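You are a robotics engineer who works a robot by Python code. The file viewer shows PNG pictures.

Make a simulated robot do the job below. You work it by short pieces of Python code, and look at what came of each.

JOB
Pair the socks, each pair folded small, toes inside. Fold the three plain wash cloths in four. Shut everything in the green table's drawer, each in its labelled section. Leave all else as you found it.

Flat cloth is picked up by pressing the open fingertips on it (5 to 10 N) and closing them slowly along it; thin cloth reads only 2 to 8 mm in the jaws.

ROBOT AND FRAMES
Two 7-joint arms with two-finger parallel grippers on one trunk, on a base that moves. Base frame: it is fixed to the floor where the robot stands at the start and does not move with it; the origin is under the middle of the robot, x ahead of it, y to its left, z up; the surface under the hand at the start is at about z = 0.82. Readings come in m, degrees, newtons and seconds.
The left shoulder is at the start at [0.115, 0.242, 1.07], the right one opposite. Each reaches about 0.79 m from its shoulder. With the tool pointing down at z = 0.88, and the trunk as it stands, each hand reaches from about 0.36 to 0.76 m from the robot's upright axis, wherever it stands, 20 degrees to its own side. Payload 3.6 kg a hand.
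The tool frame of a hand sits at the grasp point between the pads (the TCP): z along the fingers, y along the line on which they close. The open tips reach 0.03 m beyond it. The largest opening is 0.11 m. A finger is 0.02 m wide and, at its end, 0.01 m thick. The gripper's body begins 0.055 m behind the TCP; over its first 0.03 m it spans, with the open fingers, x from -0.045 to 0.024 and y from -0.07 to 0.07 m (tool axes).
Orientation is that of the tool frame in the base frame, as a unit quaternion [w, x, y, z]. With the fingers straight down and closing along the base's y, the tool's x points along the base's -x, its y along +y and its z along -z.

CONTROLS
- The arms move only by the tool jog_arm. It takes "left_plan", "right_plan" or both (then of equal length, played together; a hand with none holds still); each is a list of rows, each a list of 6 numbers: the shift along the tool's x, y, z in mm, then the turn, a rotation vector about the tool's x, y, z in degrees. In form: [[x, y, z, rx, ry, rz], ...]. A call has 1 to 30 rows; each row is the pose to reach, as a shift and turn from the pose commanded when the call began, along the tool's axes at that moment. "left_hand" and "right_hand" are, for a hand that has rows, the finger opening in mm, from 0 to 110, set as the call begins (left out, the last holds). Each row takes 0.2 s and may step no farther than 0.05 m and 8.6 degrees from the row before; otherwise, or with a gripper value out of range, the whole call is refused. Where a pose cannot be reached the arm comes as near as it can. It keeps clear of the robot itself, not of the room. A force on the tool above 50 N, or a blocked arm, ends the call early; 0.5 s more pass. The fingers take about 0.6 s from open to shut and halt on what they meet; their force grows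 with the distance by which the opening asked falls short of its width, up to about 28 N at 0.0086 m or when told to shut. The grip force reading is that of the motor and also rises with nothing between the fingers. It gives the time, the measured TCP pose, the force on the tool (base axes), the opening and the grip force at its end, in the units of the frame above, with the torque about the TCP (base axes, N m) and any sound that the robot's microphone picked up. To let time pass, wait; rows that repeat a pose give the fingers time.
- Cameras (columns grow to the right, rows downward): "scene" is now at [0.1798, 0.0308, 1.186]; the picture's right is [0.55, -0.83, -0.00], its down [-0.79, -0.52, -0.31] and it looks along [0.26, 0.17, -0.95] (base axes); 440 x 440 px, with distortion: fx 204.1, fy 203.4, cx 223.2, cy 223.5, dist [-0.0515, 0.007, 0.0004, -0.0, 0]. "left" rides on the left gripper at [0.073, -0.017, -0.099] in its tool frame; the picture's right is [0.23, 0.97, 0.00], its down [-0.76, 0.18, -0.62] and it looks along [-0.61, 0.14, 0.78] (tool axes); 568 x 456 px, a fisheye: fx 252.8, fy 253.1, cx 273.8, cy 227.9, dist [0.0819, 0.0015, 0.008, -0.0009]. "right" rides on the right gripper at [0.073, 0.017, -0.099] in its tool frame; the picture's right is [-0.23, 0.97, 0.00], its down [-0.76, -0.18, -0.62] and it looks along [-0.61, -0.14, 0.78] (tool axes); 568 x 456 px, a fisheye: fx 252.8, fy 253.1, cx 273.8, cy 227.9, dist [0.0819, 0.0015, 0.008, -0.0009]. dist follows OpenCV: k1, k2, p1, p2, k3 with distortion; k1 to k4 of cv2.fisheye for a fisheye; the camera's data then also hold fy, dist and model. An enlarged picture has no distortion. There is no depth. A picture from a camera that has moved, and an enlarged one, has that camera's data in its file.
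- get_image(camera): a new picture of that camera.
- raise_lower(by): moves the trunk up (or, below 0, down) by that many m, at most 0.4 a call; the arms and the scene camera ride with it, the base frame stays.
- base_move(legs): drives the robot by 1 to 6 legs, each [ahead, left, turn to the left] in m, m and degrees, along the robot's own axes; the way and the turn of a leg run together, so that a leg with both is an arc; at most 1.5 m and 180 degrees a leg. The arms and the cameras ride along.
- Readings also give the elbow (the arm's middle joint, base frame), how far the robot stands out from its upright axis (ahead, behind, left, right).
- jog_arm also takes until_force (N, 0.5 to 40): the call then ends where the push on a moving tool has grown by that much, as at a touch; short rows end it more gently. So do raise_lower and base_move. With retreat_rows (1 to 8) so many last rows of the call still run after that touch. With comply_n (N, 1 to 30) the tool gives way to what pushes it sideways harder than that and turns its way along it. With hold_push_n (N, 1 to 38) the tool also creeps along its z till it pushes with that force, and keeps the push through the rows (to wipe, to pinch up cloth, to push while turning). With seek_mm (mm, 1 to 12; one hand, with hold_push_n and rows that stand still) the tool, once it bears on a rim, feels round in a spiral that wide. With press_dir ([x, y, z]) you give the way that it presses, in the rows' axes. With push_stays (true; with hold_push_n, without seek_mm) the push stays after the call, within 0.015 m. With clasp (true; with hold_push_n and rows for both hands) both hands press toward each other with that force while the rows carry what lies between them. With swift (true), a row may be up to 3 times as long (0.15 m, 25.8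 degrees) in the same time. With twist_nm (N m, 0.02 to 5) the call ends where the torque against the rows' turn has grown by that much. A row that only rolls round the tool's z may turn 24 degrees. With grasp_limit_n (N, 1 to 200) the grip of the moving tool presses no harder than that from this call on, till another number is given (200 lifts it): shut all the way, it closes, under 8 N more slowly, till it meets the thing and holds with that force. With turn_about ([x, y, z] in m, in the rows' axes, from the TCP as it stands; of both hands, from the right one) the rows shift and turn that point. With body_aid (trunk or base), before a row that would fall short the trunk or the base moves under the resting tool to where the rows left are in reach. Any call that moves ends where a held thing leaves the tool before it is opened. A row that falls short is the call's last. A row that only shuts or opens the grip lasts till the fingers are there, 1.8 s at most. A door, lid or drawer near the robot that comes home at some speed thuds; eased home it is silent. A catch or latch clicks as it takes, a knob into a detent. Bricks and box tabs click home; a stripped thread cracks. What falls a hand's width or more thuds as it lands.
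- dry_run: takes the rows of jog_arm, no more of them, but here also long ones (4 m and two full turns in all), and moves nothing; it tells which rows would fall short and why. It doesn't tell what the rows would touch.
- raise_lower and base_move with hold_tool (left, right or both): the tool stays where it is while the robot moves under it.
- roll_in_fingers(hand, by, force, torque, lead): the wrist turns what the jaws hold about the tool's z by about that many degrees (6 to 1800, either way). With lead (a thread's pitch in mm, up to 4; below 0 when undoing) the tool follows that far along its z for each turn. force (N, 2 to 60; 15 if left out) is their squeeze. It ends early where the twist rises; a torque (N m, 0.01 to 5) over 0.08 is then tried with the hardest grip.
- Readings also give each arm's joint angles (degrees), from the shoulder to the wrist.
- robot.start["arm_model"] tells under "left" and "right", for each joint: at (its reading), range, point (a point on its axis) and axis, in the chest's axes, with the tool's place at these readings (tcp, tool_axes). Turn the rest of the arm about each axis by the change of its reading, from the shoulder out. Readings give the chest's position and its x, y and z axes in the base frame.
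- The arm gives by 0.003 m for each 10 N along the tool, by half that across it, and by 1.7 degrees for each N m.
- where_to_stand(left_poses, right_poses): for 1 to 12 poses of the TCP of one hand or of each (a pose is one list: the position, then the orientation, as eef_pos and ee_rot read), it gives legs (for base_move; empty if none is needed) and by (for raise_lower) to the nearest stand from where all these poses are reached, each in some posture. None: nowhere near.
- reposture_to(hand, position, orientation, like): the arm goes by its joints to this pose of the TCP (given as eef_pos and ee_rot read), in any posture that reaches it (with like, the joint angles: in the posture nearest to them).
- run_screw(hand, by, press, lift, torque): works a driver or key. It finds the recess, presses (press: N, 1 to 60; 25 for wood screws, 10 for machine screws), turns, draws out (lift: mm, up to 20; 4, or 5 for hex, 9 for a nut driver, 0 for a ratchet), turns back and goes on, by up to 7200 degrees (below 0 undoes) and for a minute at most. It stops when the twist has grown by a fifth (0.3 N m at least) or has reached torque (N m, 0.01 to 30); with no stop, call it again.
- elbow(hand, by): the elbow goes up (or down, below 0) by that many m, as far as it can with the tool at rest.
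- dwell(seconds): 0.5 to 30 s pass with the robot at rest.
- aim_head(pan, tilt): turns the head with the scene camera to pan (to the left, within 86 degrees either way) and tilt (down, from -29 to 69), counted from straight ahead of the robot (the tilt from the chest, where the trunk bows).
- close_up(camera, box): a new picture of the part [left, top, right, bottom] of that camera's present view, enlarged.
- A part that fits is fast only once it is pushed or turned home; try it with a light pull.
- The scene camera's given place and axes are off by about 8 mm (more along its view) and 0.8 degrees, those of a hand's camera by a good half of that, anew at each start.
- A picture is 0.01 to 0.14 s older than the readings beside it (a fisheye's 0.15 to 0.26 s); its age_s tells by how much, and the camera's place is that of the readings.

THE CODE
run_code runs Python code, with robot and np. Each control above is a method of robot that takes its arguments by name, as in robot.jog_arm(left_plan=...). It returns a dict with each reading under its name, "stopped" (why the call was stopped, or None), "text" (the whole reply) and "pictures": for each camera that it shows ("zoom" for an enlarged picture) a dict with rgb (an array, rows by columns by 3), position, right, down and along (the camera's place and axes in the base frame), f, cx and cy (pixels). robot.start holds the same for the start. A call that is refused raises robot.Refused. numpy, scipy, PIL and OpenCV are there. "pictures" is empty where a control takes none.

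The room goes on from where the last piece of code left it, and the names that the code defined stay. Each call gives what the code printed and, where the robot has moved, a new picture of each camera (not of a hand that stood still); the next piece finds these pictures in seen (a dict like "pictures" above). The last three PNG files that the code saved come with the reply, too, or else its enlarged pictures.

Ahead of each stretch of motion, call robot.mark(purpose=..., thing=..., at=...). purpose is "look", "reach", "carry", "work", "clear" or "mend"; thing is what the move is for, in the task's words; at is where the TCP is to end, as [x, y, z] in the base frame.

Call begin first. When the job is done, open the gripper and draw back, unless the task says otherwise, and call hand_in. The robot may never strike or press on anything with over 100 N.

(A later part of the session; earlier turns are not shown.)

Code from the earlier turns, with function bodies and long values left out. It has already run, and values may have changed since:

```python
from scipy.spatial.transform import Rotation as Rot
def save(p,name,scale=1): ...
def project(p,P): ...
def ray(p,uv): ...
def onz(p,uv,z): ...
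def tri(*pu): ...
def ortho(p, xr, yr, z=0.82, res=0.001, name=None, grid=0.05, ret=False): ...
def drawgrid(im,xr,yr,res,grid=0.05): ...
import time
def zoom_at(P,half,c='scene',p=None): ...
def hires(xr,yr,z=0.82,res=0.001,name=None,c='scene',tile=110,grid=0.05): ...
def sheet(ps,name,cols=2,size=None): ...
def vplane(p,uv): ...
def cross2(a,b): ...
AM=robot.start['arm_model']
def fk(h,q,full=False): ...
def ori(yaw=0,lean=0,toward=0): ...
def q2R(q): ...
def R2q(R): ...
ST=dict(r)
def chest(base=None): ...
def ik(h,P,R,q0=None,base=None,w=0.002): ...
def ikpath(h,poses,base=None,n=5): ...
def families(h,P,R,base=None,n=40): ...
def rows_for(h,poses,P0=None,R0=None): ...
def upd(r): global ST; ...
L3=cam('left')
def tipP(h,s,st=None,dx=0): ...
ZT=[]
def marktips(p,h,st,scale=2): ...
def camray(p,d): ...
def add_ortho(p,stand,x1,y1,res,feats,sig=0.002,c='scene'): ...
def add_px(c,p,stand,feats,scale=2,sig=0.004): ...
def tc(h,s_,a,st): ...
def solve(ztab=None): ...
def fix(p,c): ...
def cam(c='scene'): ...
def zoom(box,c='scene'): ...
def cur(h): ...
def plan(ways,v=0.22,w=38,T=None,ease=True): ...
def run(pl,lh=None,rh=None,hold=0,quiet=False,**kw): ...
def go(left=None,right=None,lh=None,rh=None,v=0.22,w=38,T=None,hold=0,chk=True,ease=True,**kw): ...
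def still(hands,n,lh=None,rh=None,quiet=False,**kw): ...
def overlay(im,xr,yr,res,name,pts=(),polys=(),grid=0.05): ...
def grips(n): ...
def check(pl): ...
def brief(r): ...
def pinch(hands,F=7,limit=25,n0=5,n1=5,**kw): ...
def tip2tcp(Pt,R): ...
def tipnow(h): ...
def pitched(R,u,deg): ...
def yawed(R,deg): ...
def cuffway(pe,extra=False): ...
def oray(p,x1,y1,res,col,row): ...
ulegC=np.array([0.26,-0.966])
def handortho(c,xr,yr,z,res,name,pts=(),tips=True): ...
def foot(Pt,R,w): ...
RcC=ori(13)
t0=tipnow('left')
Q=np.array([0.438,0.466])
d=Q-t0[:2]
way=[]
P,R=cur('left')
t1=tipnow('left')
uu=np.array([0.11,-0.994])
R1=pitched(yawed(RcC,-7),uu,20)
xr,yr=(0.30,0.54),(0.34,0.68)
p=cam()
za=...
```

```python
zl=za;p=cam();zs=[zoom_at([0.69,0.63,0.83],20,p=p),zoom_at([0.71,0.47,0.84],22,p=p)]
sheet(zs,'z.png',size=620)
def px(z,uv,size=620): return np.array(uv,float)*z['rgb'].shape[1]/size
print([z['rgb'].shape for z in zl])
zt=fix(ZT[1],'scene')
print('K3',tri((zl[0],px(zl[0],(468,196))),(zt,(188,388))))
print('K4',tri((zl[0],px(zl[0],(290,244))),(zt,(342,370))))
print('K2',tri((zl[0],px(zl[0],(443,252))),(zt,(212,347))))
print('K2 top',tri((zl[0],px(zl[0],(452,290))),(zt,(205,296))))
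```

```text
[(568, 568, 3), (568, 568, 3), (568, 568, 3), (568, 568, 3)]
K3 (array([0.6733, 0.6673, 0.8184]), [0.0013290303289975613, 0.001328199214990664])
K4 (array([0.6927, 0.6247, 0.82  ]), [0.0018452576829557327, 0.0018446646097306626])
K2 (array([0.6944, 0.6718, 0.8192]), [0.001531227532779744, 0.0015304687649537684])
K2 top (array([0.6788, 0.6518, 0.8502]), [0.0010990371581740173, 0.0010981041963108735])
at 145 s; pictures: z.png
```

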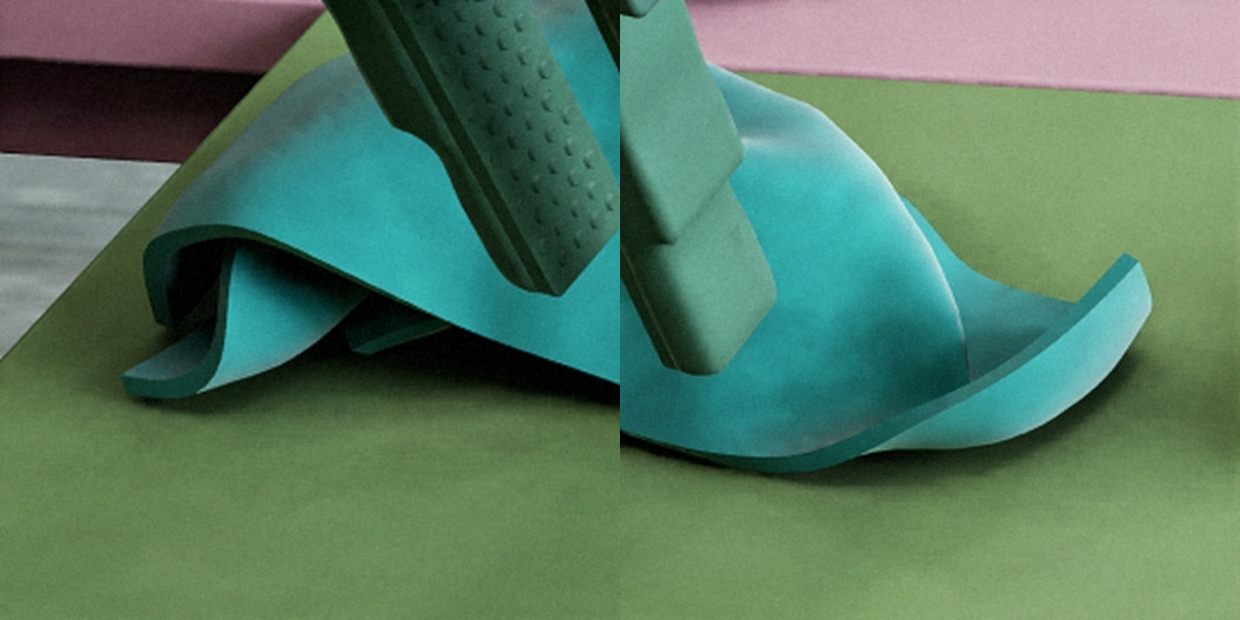

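```python
K1=tri((zl[1],px(zl[1],(712-620,378))),(zs[1],px(zs[1],(1132-620,257))));print('K1',K1)
# edge curve by epipolar matching
def curve3(zA,ptsA,zB,ptsB,size=620):
    B=np.array(ptsB,float);t=np.linspace(0,len(B)-1,400);Bf=np.stack([np.interp(t,np.arange(len(B)),B[:,i]) for i in(0,1)],-1);out=[]
    for a in ptsA:
        best=min((tri((zA,px(zA,a,size)),(zB,px(zB,b,size))) for b in Bf[::2]),key=lambda r:r[1][0]);out.append(best[0]);print(a,best[0],round(best[1][0],4))
    return np.array(out)
E1=curve3(zl[1],[(92,378),(130,310),(180,255),(240,210),(300,183)],zs[1],[(512,257),(460,318),(400,365),(330,402),(260,440),(190,465),(120,462),(0,438)])
print('side',tri((zl[1],px(zl[1],(750-620,342))),(zs[1],px(zs[1],(1078-620,302)))))
```

```text
K1 (array([0.7147, 0.4225, 0.8592]), [0.00200334332943235, 0.0020033575779559985])
(92, 378) [0.7147 0.4225 0.8592] 0.002
(130, 310) [0.7035 0.4304 0.8505] 0.0001
(180, 255) [0.691  0.4412 0.8442] 0.0001
(240, 210) [0.6801 0.454  0.84  ] 0.0001
(300, 183) [0.6792 0.4674 0.8314] 0.0001
side (array([0.7035, 0.4313, 0.8555]), [0.003372828224053383, 0.0033728431517158013])
at 145 s; pictures: none, as the robot has not moved
```

```python
K1=np.array([0.7147,0.4225,0.859])
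Rk=ori(-37,22,0)
for ps in(-37,-217):
    R=ori(ps,22,0);ikpath('left',[(tip2tcp(K1+[0,0,0.05],R),R),(tip2tcp(K1+[0,0.005,-0.02],R),R)])
Rs=ori(-178)
robot.mark(purpose='reach',thing='dark pair, to make room for the cloths',at=[0.465,0.072,0.87])
r=go(right=[([0.468,0.06,0.91],Rs),([0.466,0.075,0.878],Rs)],rh=20,v=0.15,quiet=True)
r=still(['right'],6,hold_push_n=3)
p=cam();sheet([zoom([130,30,410,310],'right'),zoom_at([0.46,0.07,0.83],45,p=p)],'z.png',size=620)
```

```text
left [0.703 0.422 0.937] err 0.000 0.0 q [  97.   24.  -64.   64.   95. -106.   28.] elbow [0.38 0.55 1.04]
left [0.703 0.428 0.867] err 0.000 0.0 q [ 90.  25. -65.  64.  87. -97.  24.] elbow [0.37 0.55 1.  ]
left [0.703 0.422 0.937] err 0.010 6.6 q [ 133.   14. -146.   58.  155.  -58.  171.] elbow [0.37 0.51 1.19]
left [0.703 0.428 0.867] err 0.009 6.0 q [ 125.   15. -146.   58.  149.  -50.  171.] elbow [0.39 0.51 1.15]
t=149.1 
 L P[0.5496, 0.4403, 0.9803] F[-0.6, -0.4, 0.2] w0.0315 g0.0 q[106, 44, -74, 99, 130, -126, 85] el[0.33, 0.64, 1.08]
 R P[0.4658, 0.0745, 0.8731] F[0.0, -0.5, 0.6] w0.0204 g0.0 q[100, 38, -86, 117, -130, 114, 43] el[0.4, -0.21, 1.05]
at 150 s; pictures: scene, right, z.png
```

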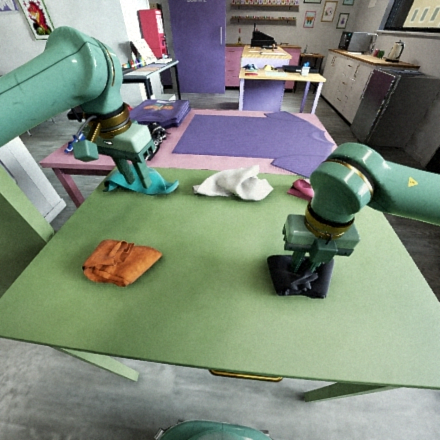

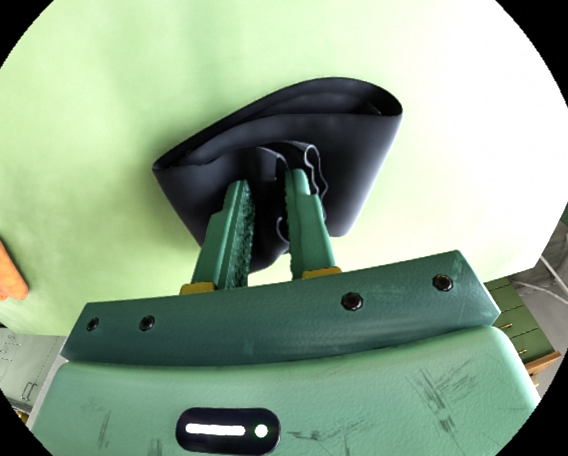

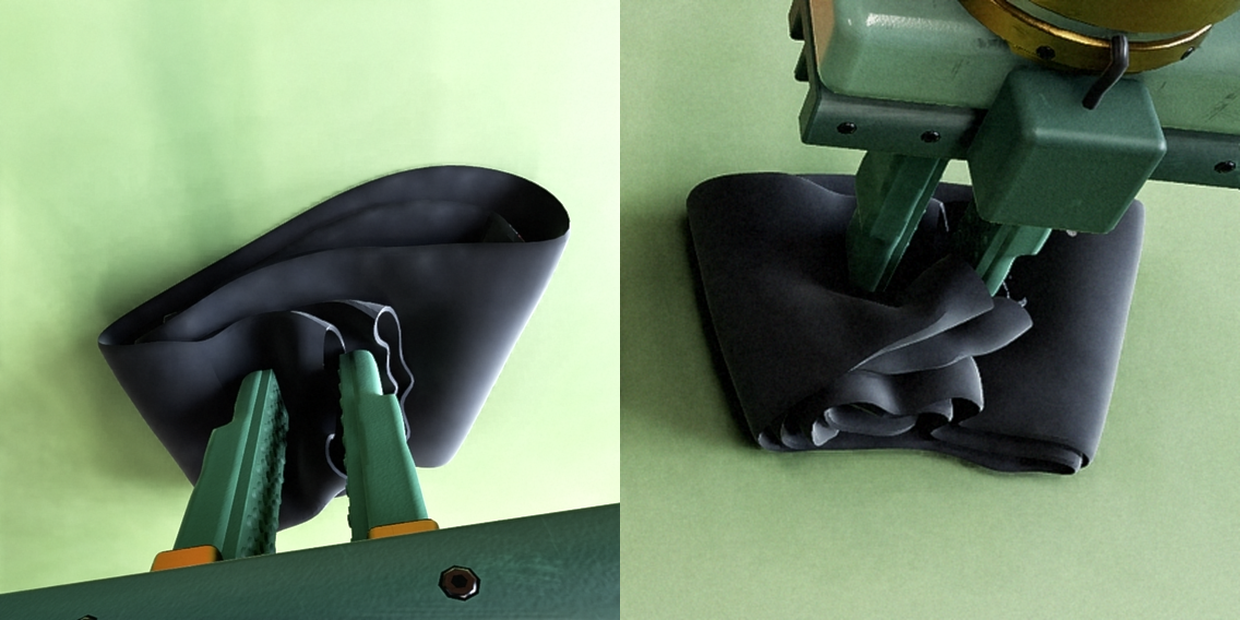

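```python
r=go(right=[([0.466,0.075,0.858],Rs)],v=0.02,until_force=2.5,ease=False)
z0=ST['right_eef_pos'][2]
robot.mark(purpose='carry',thing='dark pair, slide aside',at=[0.378,-0.105,z0])
r=go(right=[([0.378,-0.105,z0-0.0005],Rs)],v=0.09,hold_push_n=3)
p=cam();sheet([zoom([130,30,410,310],'right'),zoom_at([0.38,-0.11,0.83],45,p=p)],'z.png',size=620)
```

```text
t=151.0 
 L P[0.5495, 0.4403, 0.9803] F[-0.5, -0.5, 0.1] w0.0315 g0.0 q[106, 44, -74, 99, 130, -126, 85] el[0.33, 0.64, 1.08]
 R P[0.4655, 0.0748, 0.8674] F[0.5, -0.1, 2.6] w0.0202 g0.0 q[100, 38, -86, 117, -131, 113, 43] el[0.4, -0.21, 1.05]
 STOPPED: stopped in row 4 (right hand): the force on the tool changed by as much as was asked; the commanded pose now lies on the row's line, as far along as the tool got
 stopped in row 4 (right hand): the force on the tool changed by as much as was asked; the commanded pose now lies on the row's line, as far along as the tool got
t=154.0 
 L P[0.5495, 0.4404, 0.9804] F[-0.6, -0.6, 0.3] w0.0315 g0.1 q[106, 44, -74, 99, 130, -126, 85] el[0.33, 0.64, 1.08]
 R P[0.3787, -0.1046, 0.8671] F[0.8, 1.3, 3.2] w0.0204 g0.5 q[98, 80, -85, 140, -128, 109, 27] el[0.22, -0.35, 1.06]
at 154 s; pictures: scene, right, z.png
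```

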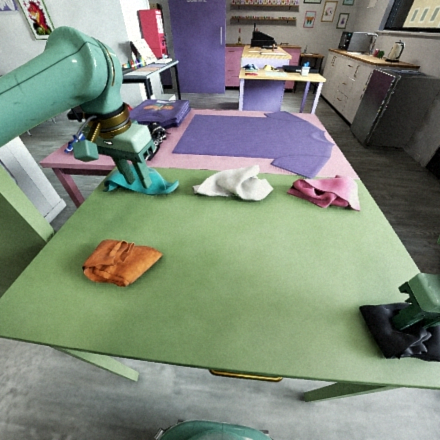

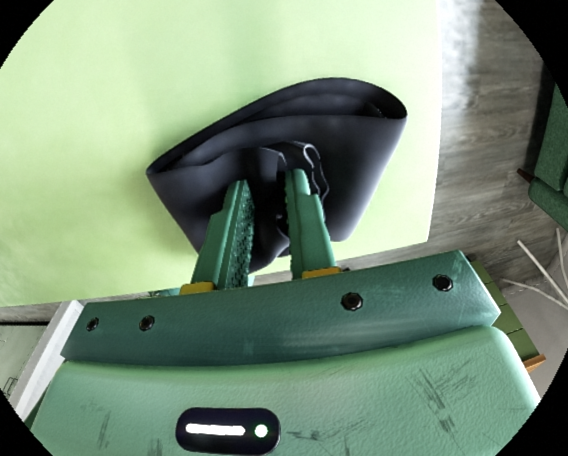

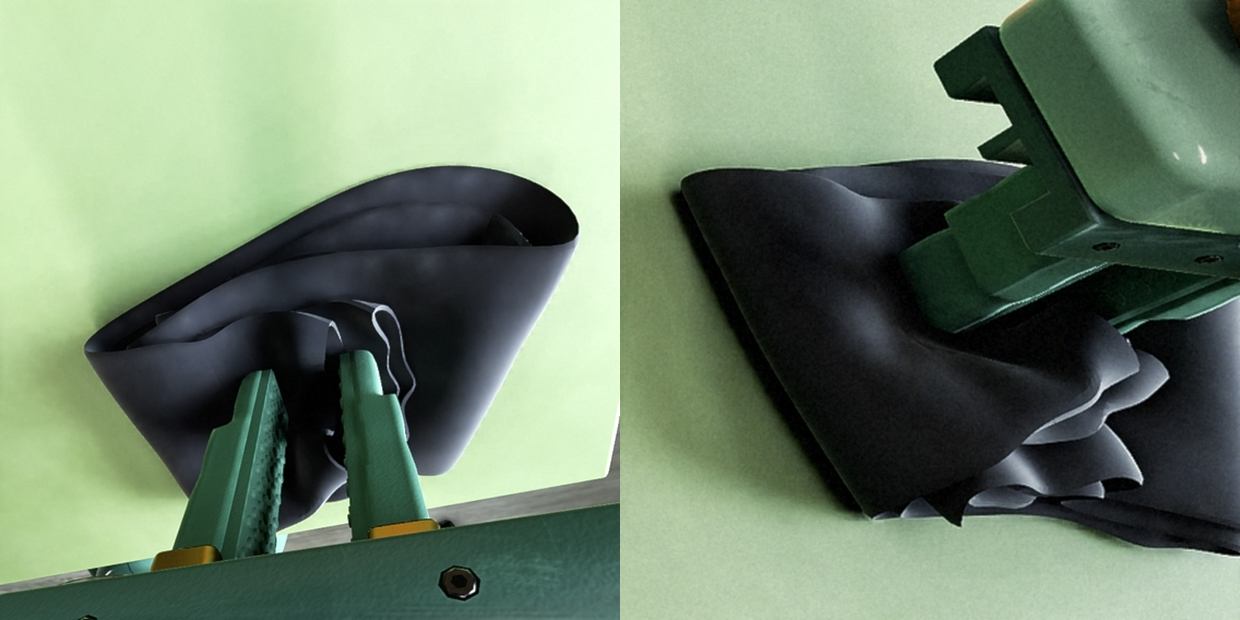

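```python
def Rhold(h,psi,pitch,roll):
    s=-1 if h=='left' else 1   # inward direction in y
    return Rot.from_euler('z',3.4,degrees=True).as_matrix()@Rot.from_euler('y',-pitch,degrees=True).as_matrix()@Rot.from_euler('x',s*roll,degrees=True).as_matrix()@ori(psi)
def best_ik(h,P,R,seeds):
    out=[]
    for q0 in seeds:
        q,e,ea,el=ik(h,P,R,q0,w=0.001)
        rg=np.array(AM[h]['range']);out.append((e*100+ea*0.3,q,el,np.minimum(q-rg[:,0],rg[:,1]-q).min()))
    out.sort(key=lambda a:(round(a[0],1),-a[3]));return out[0]
SL=[[105,35,-85,105,125,-105,q7] for q7 in(-150,-50,50,150)];SR=[[105,35,-85,105,-125,105,q7] for q7 in(-150,-50,50,150)]
for h,y,S in(('left',0.34,SL),('right',0.06,SR)):
    for psi in(90,-90):
        for roll in(10,40):
            for x,z in((0.43,1.14),(0.6,0.97),(0.45,0.84)):
                R=Rhold(h,psi,40,roll);e,q,el,m=best_ik(h,tip2tcp([x,y,z],R),R,S)
                print(h,psi,roll,x,z,'err %.2f'%e,np.round(q),np.round(el,2),round(m))
```

```text
left 90 10 0.43 1.14 err 0.00 [ 121.   38.  -50.  129.  147. -143. -129.] [0.33 0.62 1.16] 15
left 90 10 0.6 0.97 err 0.01 [ 117.   41.  -92.  114.   89.  -84. -171.] [0.33 0.63 1.12] 1
left 90 10 0.45 0.84 err 1.66 [  72.   46.  -72.  143.   70. -112. -151.] [0.28 0.65 0.95] 1
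left 90 40 0.43 1.14 err 0.00 [  87.   31.  -10.  132.  143. -141. -149.] [0.35 0.6  1.01] 12
left 90 40 0.6 0.97 err 0.00 [ 96.  54. -73. 110. 100. -54. 145.] [0.28 0.68 1.05] 27
left 90 40 0.45 0.84 err 0.00 [ 50.  67. -53. 139.  63. -48. 158.] [0.17 0.71 0.96] 5
left -90 10 0.43 1.14 err 0.00 [ 135.   44.  -66.  129.  137. -120.   35.] [0.29 0.64 1.2 ] 15
left -90 10 0.6 0.97 err 0.00 [104.  40. -76. 114.  89. -96.   9.] [0.34 0.63 1.07] 30
left -90 10 0.45 0.84 err 1.66 [  52.   38.  -51.  143.   71. -126.   21.] [0.25 0.61 0.87] 1
left -90 40 0.43 1.14 err 0.00 [  89.   40.  -17.  132.  135. -123.   19.] [0.32 0.64 1.03] 12
left -90 40 0.6 0.97 err 0.00 [ 85.  51. -59. 110.  99. -64. -33.] [0.29 0.67 1.01] 34
left -90 40 0.45 0.84 err 0.00 [ 46.  66. -49. 139.  65. -50. -23.] [0.17 0.71 0.95] 5
right 90 10 0.43 1.14 err 0.00 [ 139.   48.  -68.  132. -120.  118.  135.] [ 0.32 -0.26  1.21] 12
right 90 10 0.6 0.97 err 0.00 [ 111.   49.  -84.  120. -142.   88.  135.] [ 0.36 -0.25  1.1 ] 22
right 90 10 0.45 0.84 err 4.02 [ 142.   28. -146.  143. -162.   62. -154.] [ 0.37 -0.17  1.22] 1
right 90 40 0.43 1.14 err 0.00 [112.  67. -47. 134. -98.  84. 128.] [ 0.28 -0.32  1.11] 10
right 90 40 0.6 0.97 err 0.00 [  90.   60.  -65.  113. -107.   57.  110.] [ 0.31 -0.3   1.03] 31
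right 90 40 0.45 0.84 err 0.00 [  81.   77.  -90.  142. -146.   34.  150.] [ 0.23 -0.34  1.03] 2
right -90 10 0.43 1.14 err 0.00 [ 146.   50.  -75.  132. -115.  111.  -43.] [ 0.3  -0.26  1.22] 12
right -90 10 0.6 0.97 err 0.00 [ 124.   49. -100.  120. -135.   78.  -37.] [ 0.35 -0.25  1.14] 24
right -90 10 0.45 0.84 err 4.01 [ 127.   42. -129.  143. -162.   76.    2.] [ 0.37 -0.23  1.14] 1
right -90 40 0.43 1.14 err 0.00 [111.  66. -46. 134. -98.  85. -52.] [ 0.28 -0.32  1.11] 10
right -90 40 0.6 0.97 err 0.00 [  95.   61.  -72.  113. -104.   54.  -69.] [ 0.31 -0.3   1.05] 31
right -90 40 0.45 0.84 err 0.00 [  99.   76. -109.  142. -150.   31.  -22.] [ 0.24 -0.34  1.05] 2
at 154 s; pictures: none, as the robot has not moved
```

```python
Rk=ori(-217,12,-20)
robot.mark(purpose='reach',thing='teal wash cloth, corner',at=tip2tcp(K1+[-0.003,0.003,-0.02],Rk).tolist())
Pr,Rr=cur('right')
r=go(left=[([0.59,0.435,0.97],ori(-70,10,0)),([0.65,0.43,0.955],ori(-145,10,0)),(tip2tcp(K1+[-0.008,0.006,0.04],Rk),Rk)],
     right=[(Pr+[0.01,0,0.06],Rr),([0.42,-0.10,0.97],ori(-160)),([0.45,-0.09,1.0],ori(-140))],lh=40,w=41)
p=cam();zl=zoom([170,60,390,280],'left');zs=zoom_at(K1,22,p=p)
sheet([zl,zs],'z.png',size=620)
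```

```text
left hand would fall short: row 23, 24 (row 23: joint 2, 7 at its end (1 is at the shoulder); short by 0.002 m and 19.0 degrees; another posture of the arm reaches the last pose; with body_aid the robot looks for a place from which the rows are in reach)
Traceback (most recent call last):
  File "code59", line 5, in <module>
    r=go(left=[([0.59,0.435,0.97],ori(-70,10,0)),([0.65,0.43,0.955],ori(-145,10,0)),(tip2tcp(K1+[-0.008,0.006,0.04],Rk),Rk)],
  File "code16", line 52, in go
    if chk and not check(pl): raise RuntimeError('out of reach')
                              ^^^^^^^^^^^^^^^^^^^^^^^^^^^^^^^^^^
RuntimeError: out of reach
at 154 s; pictures: scene
```

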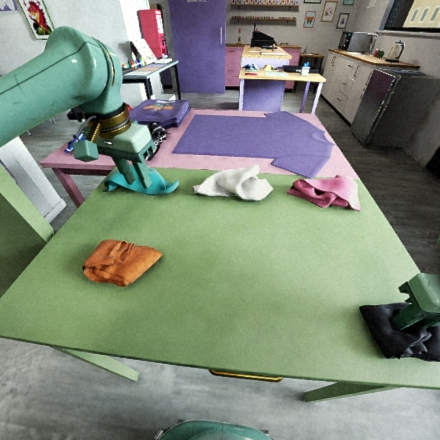

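```python
def rows_for(h,poses,P0=None,R0=None):
    P0=np.array(ST[h+'_eef_pos']) if P0 is None else P0;R0=q2R(ST[h+'_ee_rot']) if R0 is None else R0
    out=[];prev=np.zeros(3)
    for P,R in poses:
        v=Rot.from_matrix(R0.T@R).as_rotvec(degrees=True);n=np.linalg.norm(v)
        if n>90:
            v2=v*(n-360)/n
            if np.linalg.norm(v2-prev)<np.linalg.norm(v-prev): v=v2
        prev=v;out.append([round(float(x),2) for x in np.r_[R0.T@(np.array(P)-P0)*1000,v]])
    return out
r=go(left=[([0.59,0.435,0.97],ori(-70,10,0)),([0.65,0.43,0.955],ori(-145,10,0)),(tip2tcp(K1+[-0.008,0.006,0.04],Rk),Rk)],
     right=[(Pr+[0.01,0,0.06],Rr),([0.42,-0.10,0.97],ori(-160)),([0.45,-0.09,1.0],ori(-140))],lh=40,w=41)
p=cam();zl=zoom([170,60,390,280],'left');zs=zoom_at(K1,22,p=p)
sheet([zl,zs],'z.png',size=620)
```

```text
t=160.1 
 L P[0.701, 0.4302, 0.9279] F[-0.2, -0.3, -0.1] w0.0397 g0.0 q[91, 12, -36, 48, 88, -128, -156] el[0.4, 0.49, 1.02]
 R P[0.4494, -0.0891, 0.9997] F[-0.2, -0.1, 0.1] w0.0204 g0.1 q[120, 66, -83, 120, -123, 132, -28] el[0.29, -0.32, 1.11]
at 160 s; pictures: scene, right, left, z.png
```

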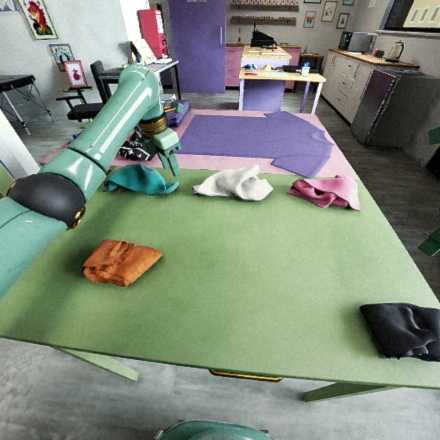

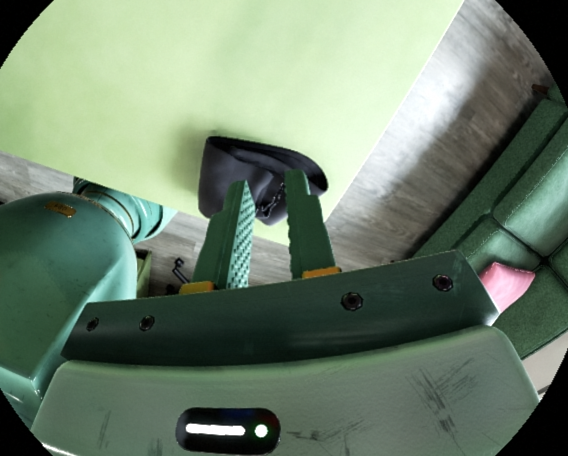

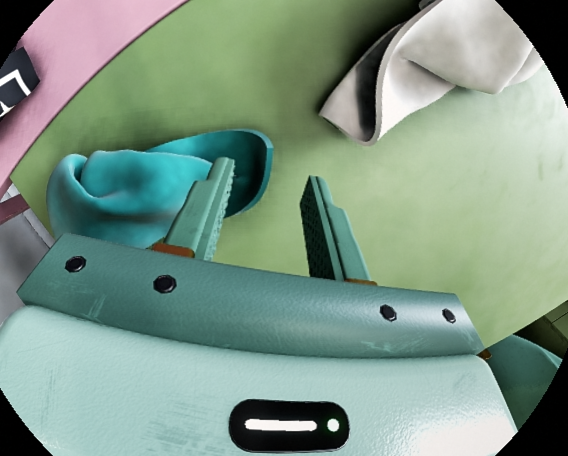

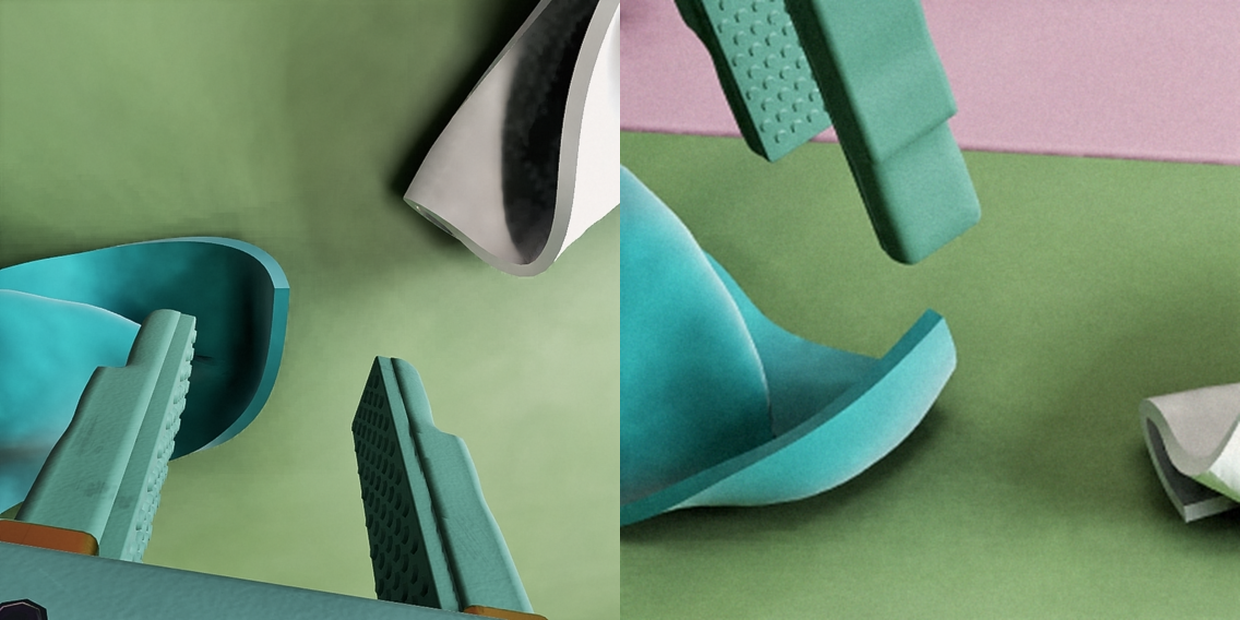

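```python
K1,e=tri((zl,px(zl,(282,289))),(zs,px(zs,(313,314))));print(K1,e)
print('other edge',onz(zl,[px(zl,(215,241))],0.828))
pt=K1+np.array([-0.003,0.005,-0.023])
r=go(left=[(tip2tcp(pt,Rk),Rk)],v=0.08,quiet=True)
za=zoom([170,60,390,280],'left')
robot.mark(purpose='work',thing='teal wash cloth, grip the corner',at=tip2tcp(pt,Rk).tolist())
r=still(['left'],2,lh=0)
p=cam();sheet([za,zoom([170,60,390,280],'left'),zoom_at(K1,22,p=p)],'z.png',cols=3,size=480)
```

```text
[0.7178 0.4245 0.8544] [0.0009214382290097952, 0.0009192528048727558]
other edge [[0.7365 0.4399 0.828 ]]
t=163.1 
 L P[0.7094, 0.4312, 0.8609] F[-0.3, -0.5, -0.2] w0.0029 g26.1 q[86, 11, -38, 44, 80, -114, -166] el[0.39, 0.49, 0.99]
 R P[0.4494, -0.0893, 0.9996] F[-0.1, -0.1, 0.0] w0.0204 g0.0 q[119, 66, -83, 120, -123, 132, -28] el[0.29, -0.32, 1.11]
at 163 s; pictures: scene, left, z.png
```

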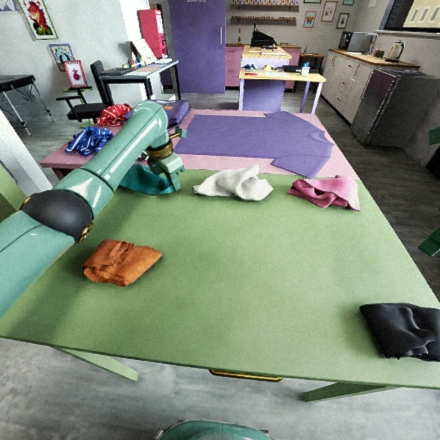

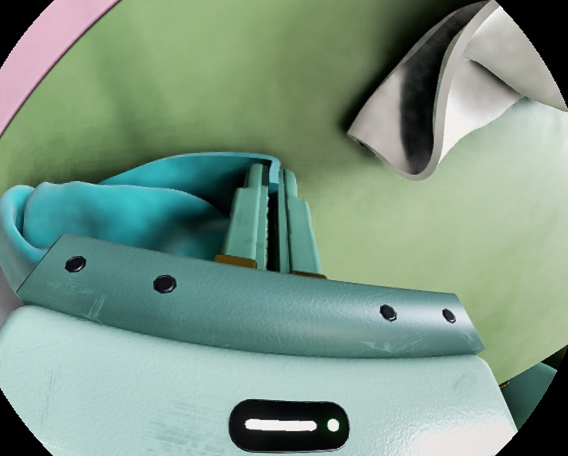

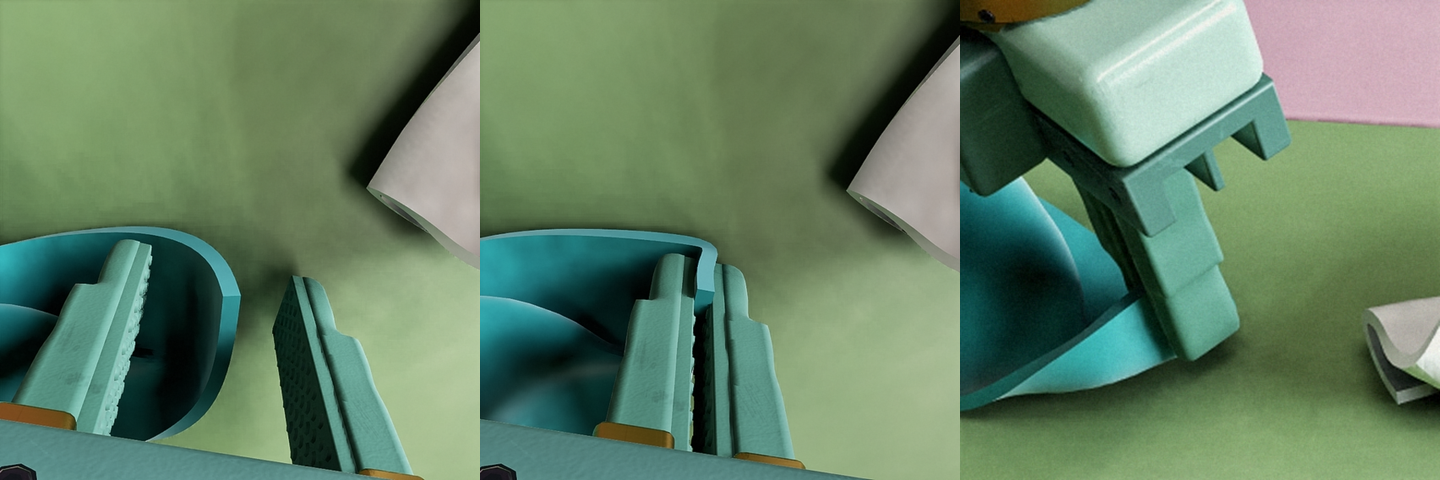

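```python
R1=ori(-195,14,-10);R2=Rhold('left',-140,30,0);R3=Rhold('left',-90,50,0)
way=[(tip2tcp([0.68,0.45,0.95],R1),R1),(tip2tcp([0.63,0.42,1.12],R2),R2),(tip2tcp([0.57,0.30,1.27],R3),R3)]
robot.mark(purpose='work',thing='teal wash cloth, lift to open it',at=way[-1][0].tolist())
r=go(left=way,v=0.17)
upd(robot.aim_head(pan=5,tilt=25))
p=cam();save(zoom([100,80,340,360]),'z.png',2)
```

```text
t=167.8 
 L P[0.5452, 0.3014, 1.2897] F[-0.6, -0.5, -0.2] w0.0029 g25.1 q[141, 20, -70, 86, 122, -130, 19] el[0.33, 0.53, 1.25]
 R P[0.4494, -0.0892, 0.9995] F[0.1, 0.2, 0.0] w0.0204 g0.0 q[119, 66, -83, 120, -123, 132, -28] el[0.29, -0.32, 1.11]
at 169 s; pictures: scene, left, z.png
```

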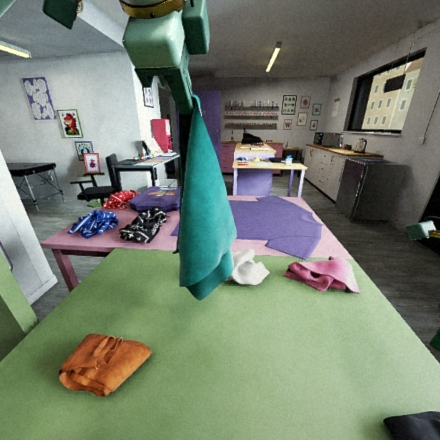

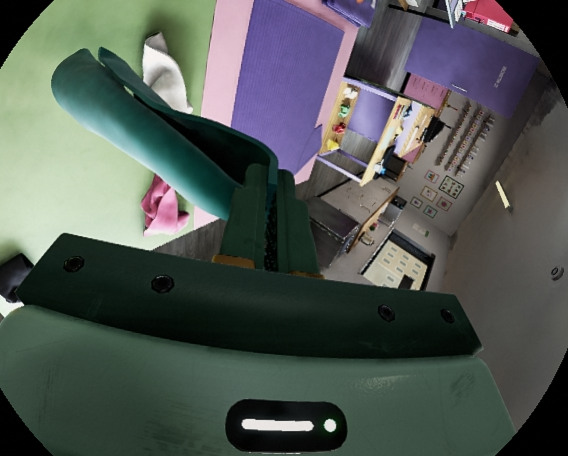

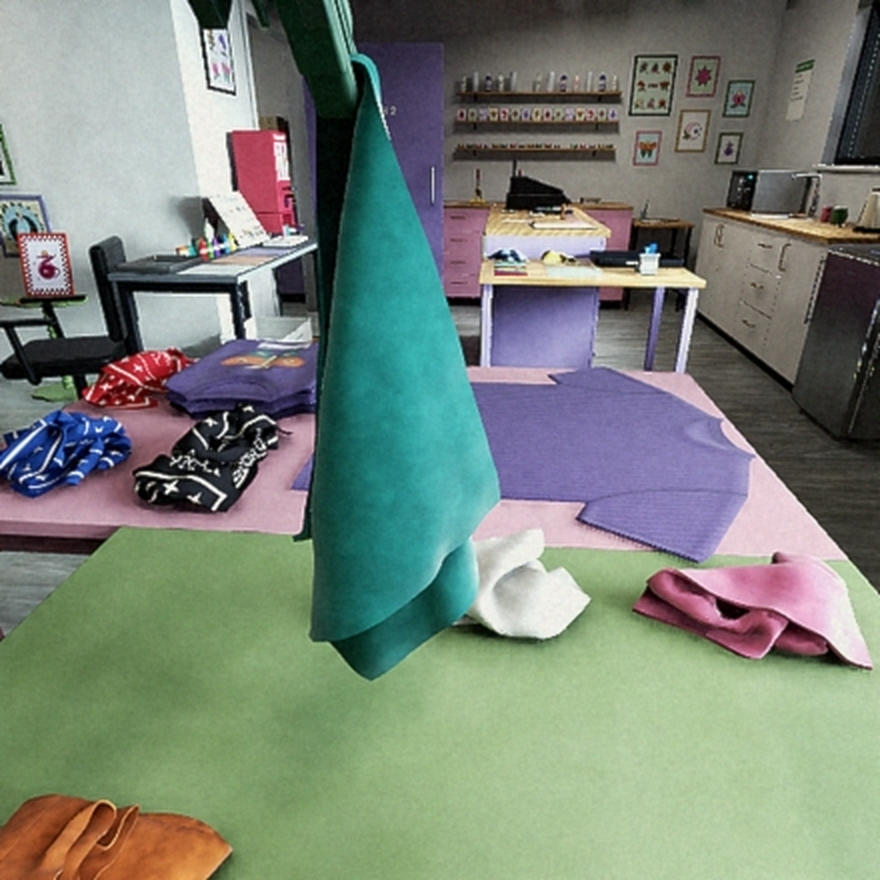

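```python
p=cam();zs=zoom([170,190,270,310]);zl=zoom([30,20,290,280],'left')
sheet([zs,zl],'z.png',size=620)
def ray_sphere(p,uv,C,r_):
    d=ray(p,uv)[0];o=p['position']-C;b=d@o;D=b*b-(o@o-r_*r_)
    return [p['position']+d*(-b+s*np.sqrt(max(D,0))) for s in(-1,1)],D
print(tipnow('left'))
```

```text
[0.569  0.3026 1.27  ]
at 173 s; pictures: z.png
```

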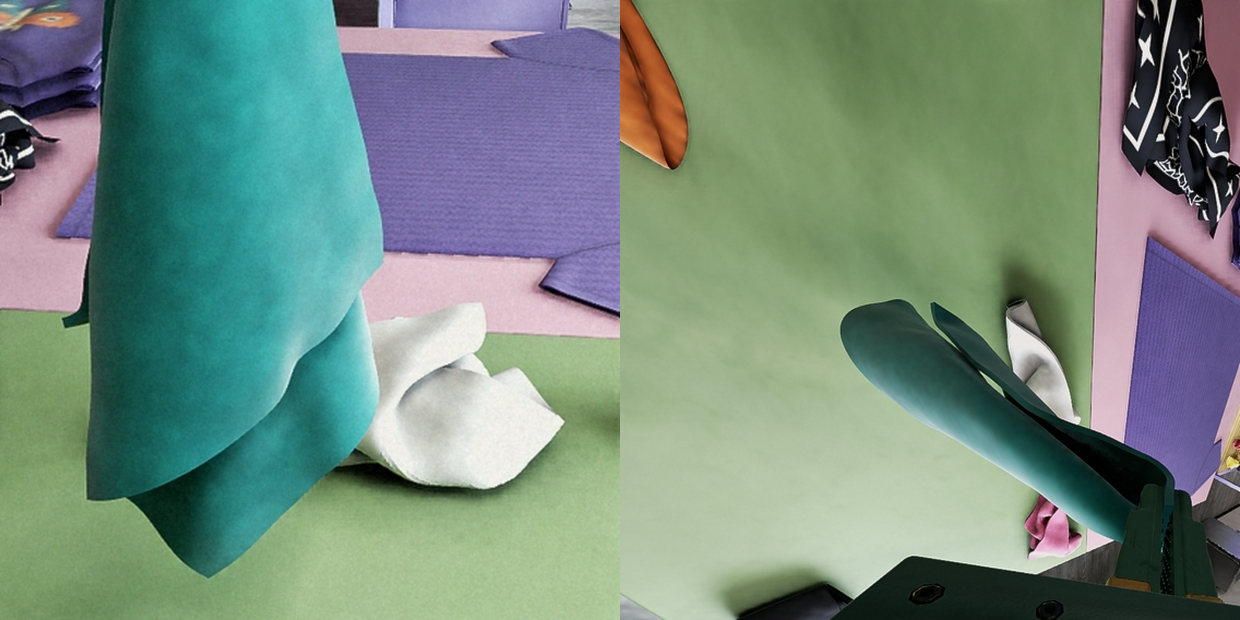

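```python
print(ray_sphere(zs,px(zs,(383,262)),tipnow('left'),0.272))
print('left corner',tri((zs,px(zs,(64,322))),(zl,px(zl,(313,303)))))
def Rdir(zdir,xhint):
    z=np.array(zdir,float);z/=np.linalg.norm(z);x=np.array(xhint,float);x-=z*(x@z);x/=np.linalg.norm(x);return np.stack([x,np.cross(z,x),z],1)
Ra=Rdir([0.15,0.9,-0.35],[0,0,1])
robot.mark(purpose='reach',thing='teal wash cloth, second corner',at=[0.56,0.2,1.01])
r=go(right=[(tip2tcp([0.545,0.115,1.03],Ra),Ra)],rh=50,v=0.17)
zr=zoom([130,20,410,300],'right');zs=zoom([170,190,270,310])
sheet([zs,zr],'z.png',size=620)
```

```text
([array([0.3281, 0.2083, 1.186 ]), array([0.6222, 0.2321, 1.0127])], np.float64(0.02928760881192148))
left corner (array([0.5561, 0.35  , 1.0142]), [0.0016869322604867768, 0.0016869828561483708])
t=175.6 
 L P[0.546, 0.3013, 1.2892] F[-0.6, -0.4, -0.5] w0.0029 g25.2 q[140, 20, -70, 86, 121, -130, 19] el[0.33, 0.53, 1.25]
 R P[0.5401, 0.0878, 1.0402] F[0.2, -0.1, 0.4] w0.0504 g0.0 q[82, 56, -53, 110, -77, 58, -50] el[0.32, -0.29, 1.01]
at 176 s; pictures: scene, right, z.png
```

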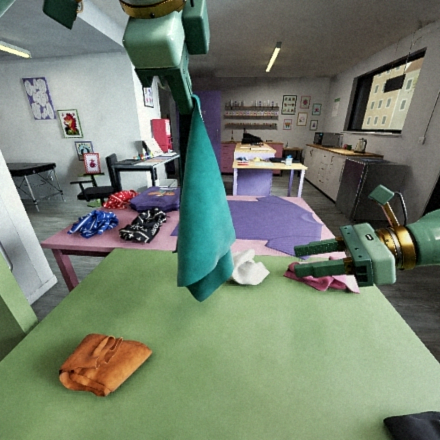

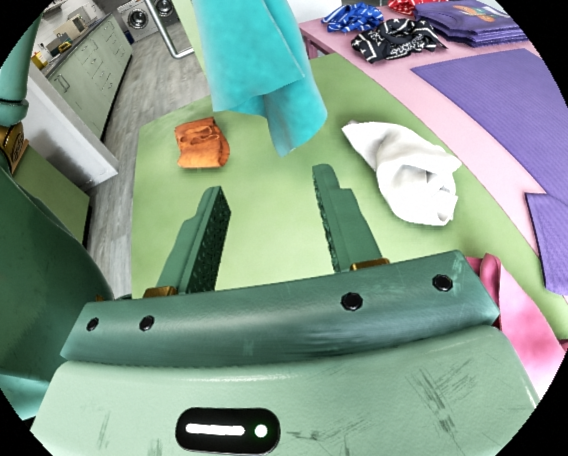

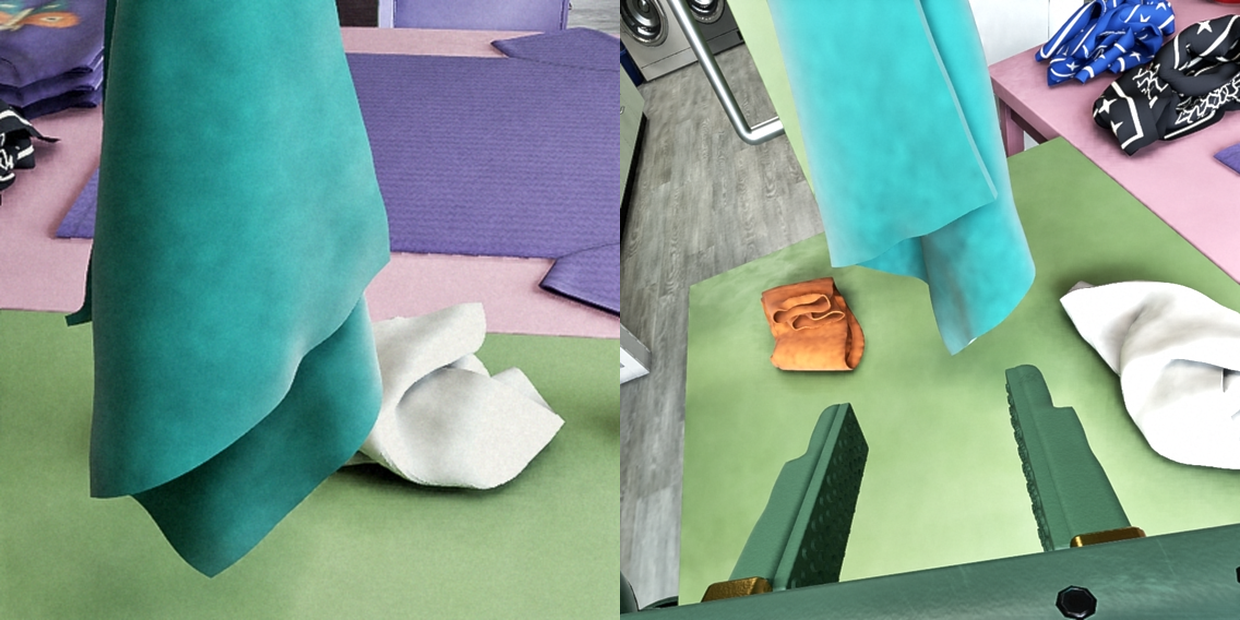

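```python
zr=zoom([230,10,340,120],'right');zs=zoom([195,205,255,285]);sheet([zs,zr],'z.png',size=620)
```

```text
at 176 s; pictures: z.png
```

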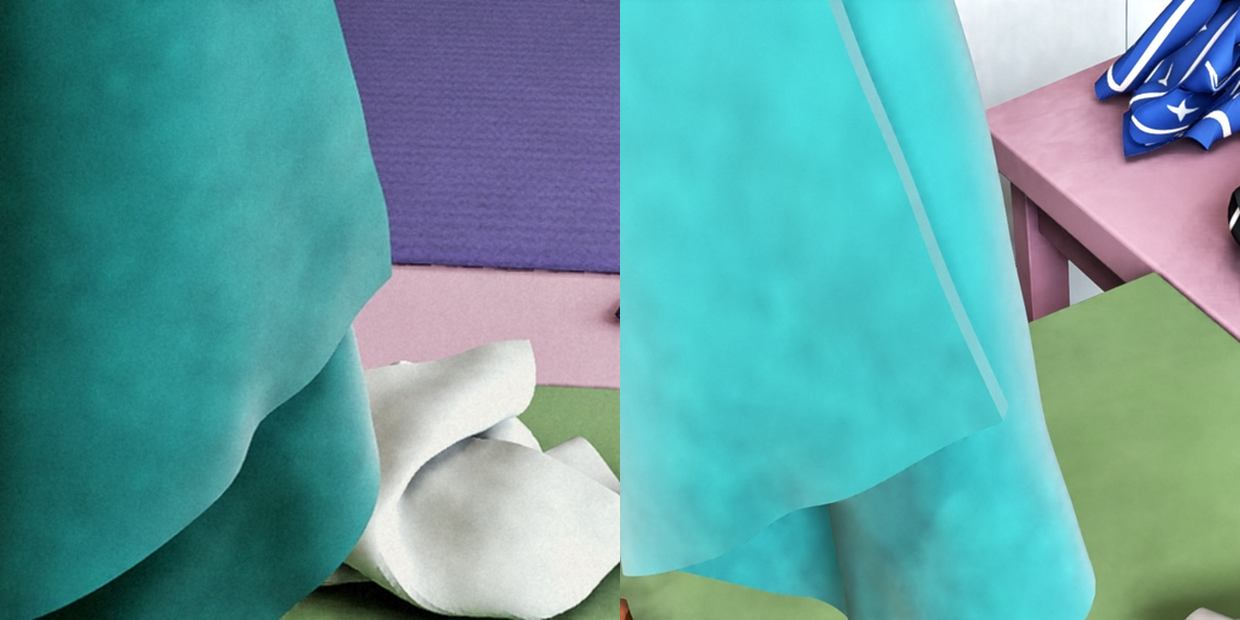

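```python
K2,e=tri((zs,px(zs,(391,277))),(zr,px(zr,(382,421))));print(K2,e)
hem=curve3(zr,[(330,440),(280,467),(220,500),(150,527),(80,565)],zs,[(391,277),(352,322),(315,378),(262,422),(235,475),(180,520),(100,583),(30,615)])
up=curve3(zr,[(340,325),(300,230),(260,115)],zs,[(391,277),(388,215),(372,160),(352,90),(335,10)])
```

```text
[0.601  0.2278 1.0272] [0.0010653208018001536, 0.0010650864974565016]
(330, 440) [0.5908 0.2302 1.0269] 0.0
(280, 467) [0.5806 0.2366 1.0218] 0.0001
(220, 500) [0.5668 0.2427 1.0161] 0.0001
(150, 527) [0.5501 0.2559 1.0084] 0.0001
(80, 565) [0.5301 0.2682 0.9985] 0.0
(340, 325) [0.5954 0.2283 1.0473] 0.0
(300, 230) [0.5912 0.2316 1.0623] 0.0
(260, 115) [0.5882 0.2354 1.0779] 0.0001
at 176 s; pictures: none, as the robot has not moved
```

```python
Rl=cur('left')[1];Rn=yawed(Rl,-75)
robot.mark(purpose='work',thing='teal wash cloth, turn its corner to the other hand',at=tip2tcp([0.585,0.28,1.27],Rn).tolist())
r=go(left=[(tip2tcp([0.577,0.29,1.27],yawed(Rl,-37)),yawed(Rl,-37)),(tip2tcp([0.585,0.28,1.27],Rn),Rn)],w=35)
time.sleep(1.0)
zr=zoom([130,0,410,280],'right');zs=zoom([170,190,290,310])
sheet([zs,zr],'z.png',size=620)
```

```text
t=178.8 
 L P[0.5773, 0.3014, 1.2896] F[-1.3, -0.1, -0.6] w0.0029 g25.3 q[121, 14, -34, 57, 140, -129, -64] el[0.38, 0.51, 1.18]
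 R P[0.5399, 0.0874, 1.0406] F[0.1, 0.2, 0.4] w0.0504 g0.0 q[82, 56, -53, 111, -77, 58, -50] el[0.32, -0.29, 1.01]
at 180 s; pictures: scene, left, z.png
```

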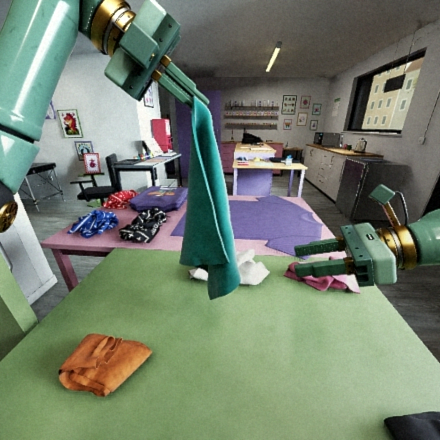

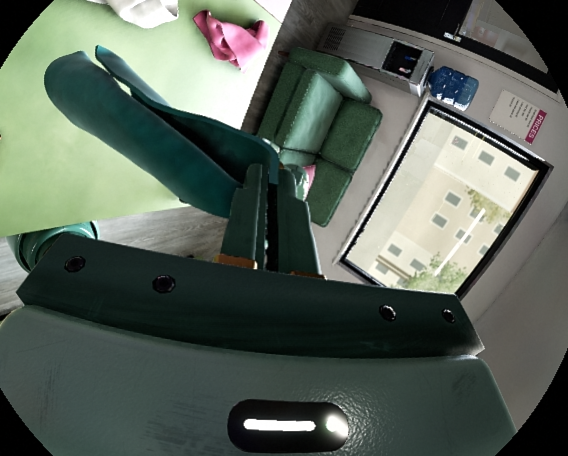

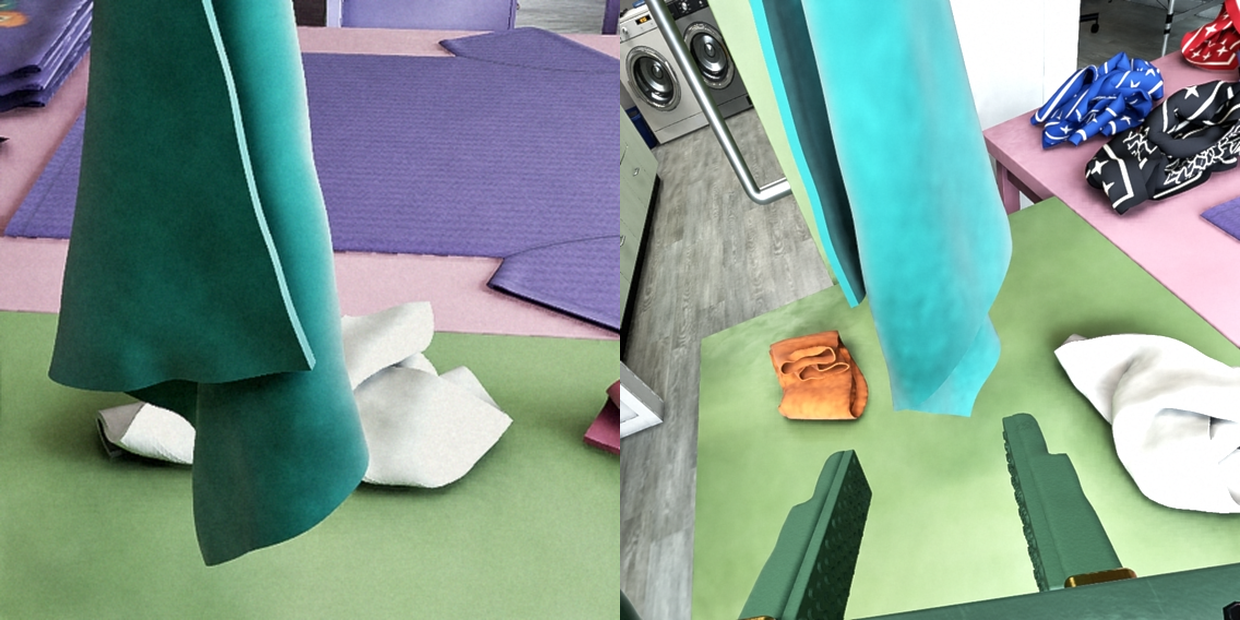

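```python
K2,e=tri((zs,px(zs,(311,368))),(zr,px(zr,(236,305))));print(K2,e)
up=curve3(zr,[(215,255),(185,185),(160,110),(135,20)],zs,[(311,368),(288,300),(262,215),(245,150),(228,70),(205,0)])
print('lobe edge', curve3(zr,[(243,265),(225,200)],zs,[(365,450),(345,350),(330,250),(312,150),(300,50)]))
zr2=zoom([190,50,300,160],'right');zl=zoom([90,90,290,290],'left');sheet([zr2,zl],'z.png',size=620)
```

```text
[0.5285 0.231  1.0254] [0.001540393062763018, 0.0015405419293823852]
(215, 255) [0.5286 0.238  1.0485] 0.0001
(185, 185) [0.5276 0.245  1.0745] 0.0002
(160, 110) [0.5294 0.2512 1.0968] 0.0001
(135, 20) [0.5328 0.2566 1.1183] 0.0001
(243, 265) [0.5402 0.2231 1.047 ] 0.0001
(225, 200) [0.5423 0.2274 1.0705] 0.0002
lobe edge [[0.5402 0.2231 1.047 ]
 [0.5423 0.2274 1.0705]]
at 181 s; pictures: z.png
```

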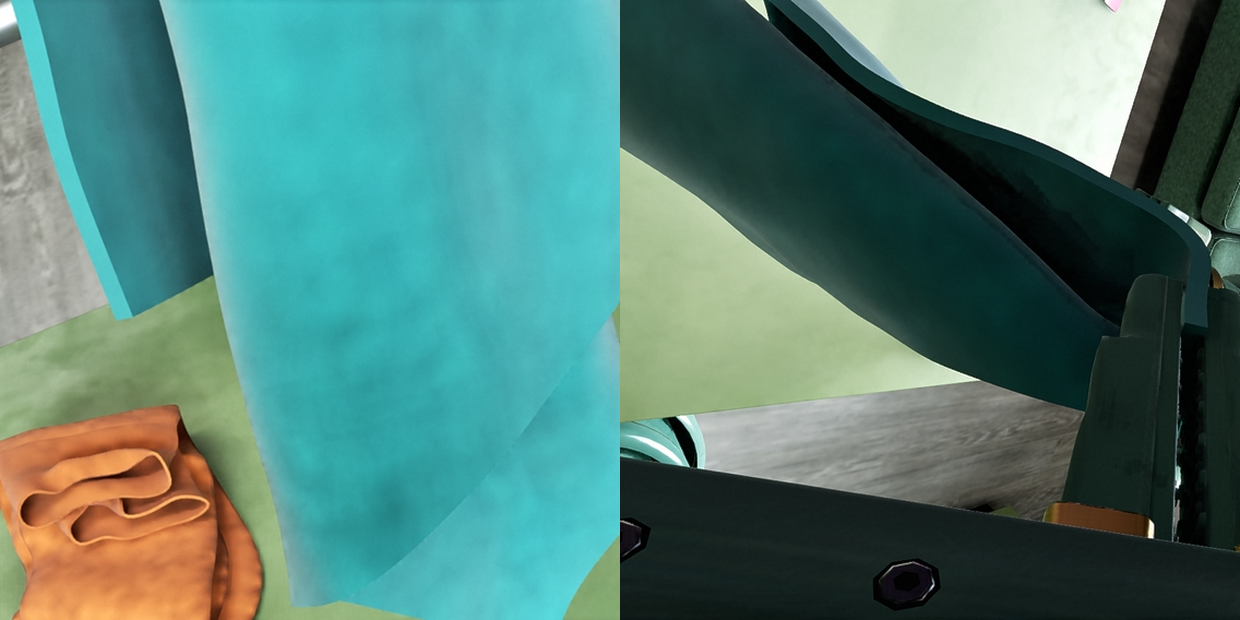

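```python
Rg=Rdir([0.3,0.91,-0.28],[0,0.29,0.96]);zt_,xt_=Rg[:,2],Rg[:,0];n_=Rg[:,1]*np.sign(Rg[0,1])
pg=K2+0.022*zt_+0.012*xt_-0.008*n_
r=go(right=[(tip2tcp(pg-0.06*zt_,Rg),Rg),(tip2tcp(pg-0.03*zt_,Rg),Rg)],rh=30,v=0.1,quiet=True)
zr=zoom([190,70,370,250],'right');zs=zoom_at(K2,30)
sheet([zs,zr],'z.png',size=620)
```

```text
at 183 s; pictures: scene, right, z.png
```

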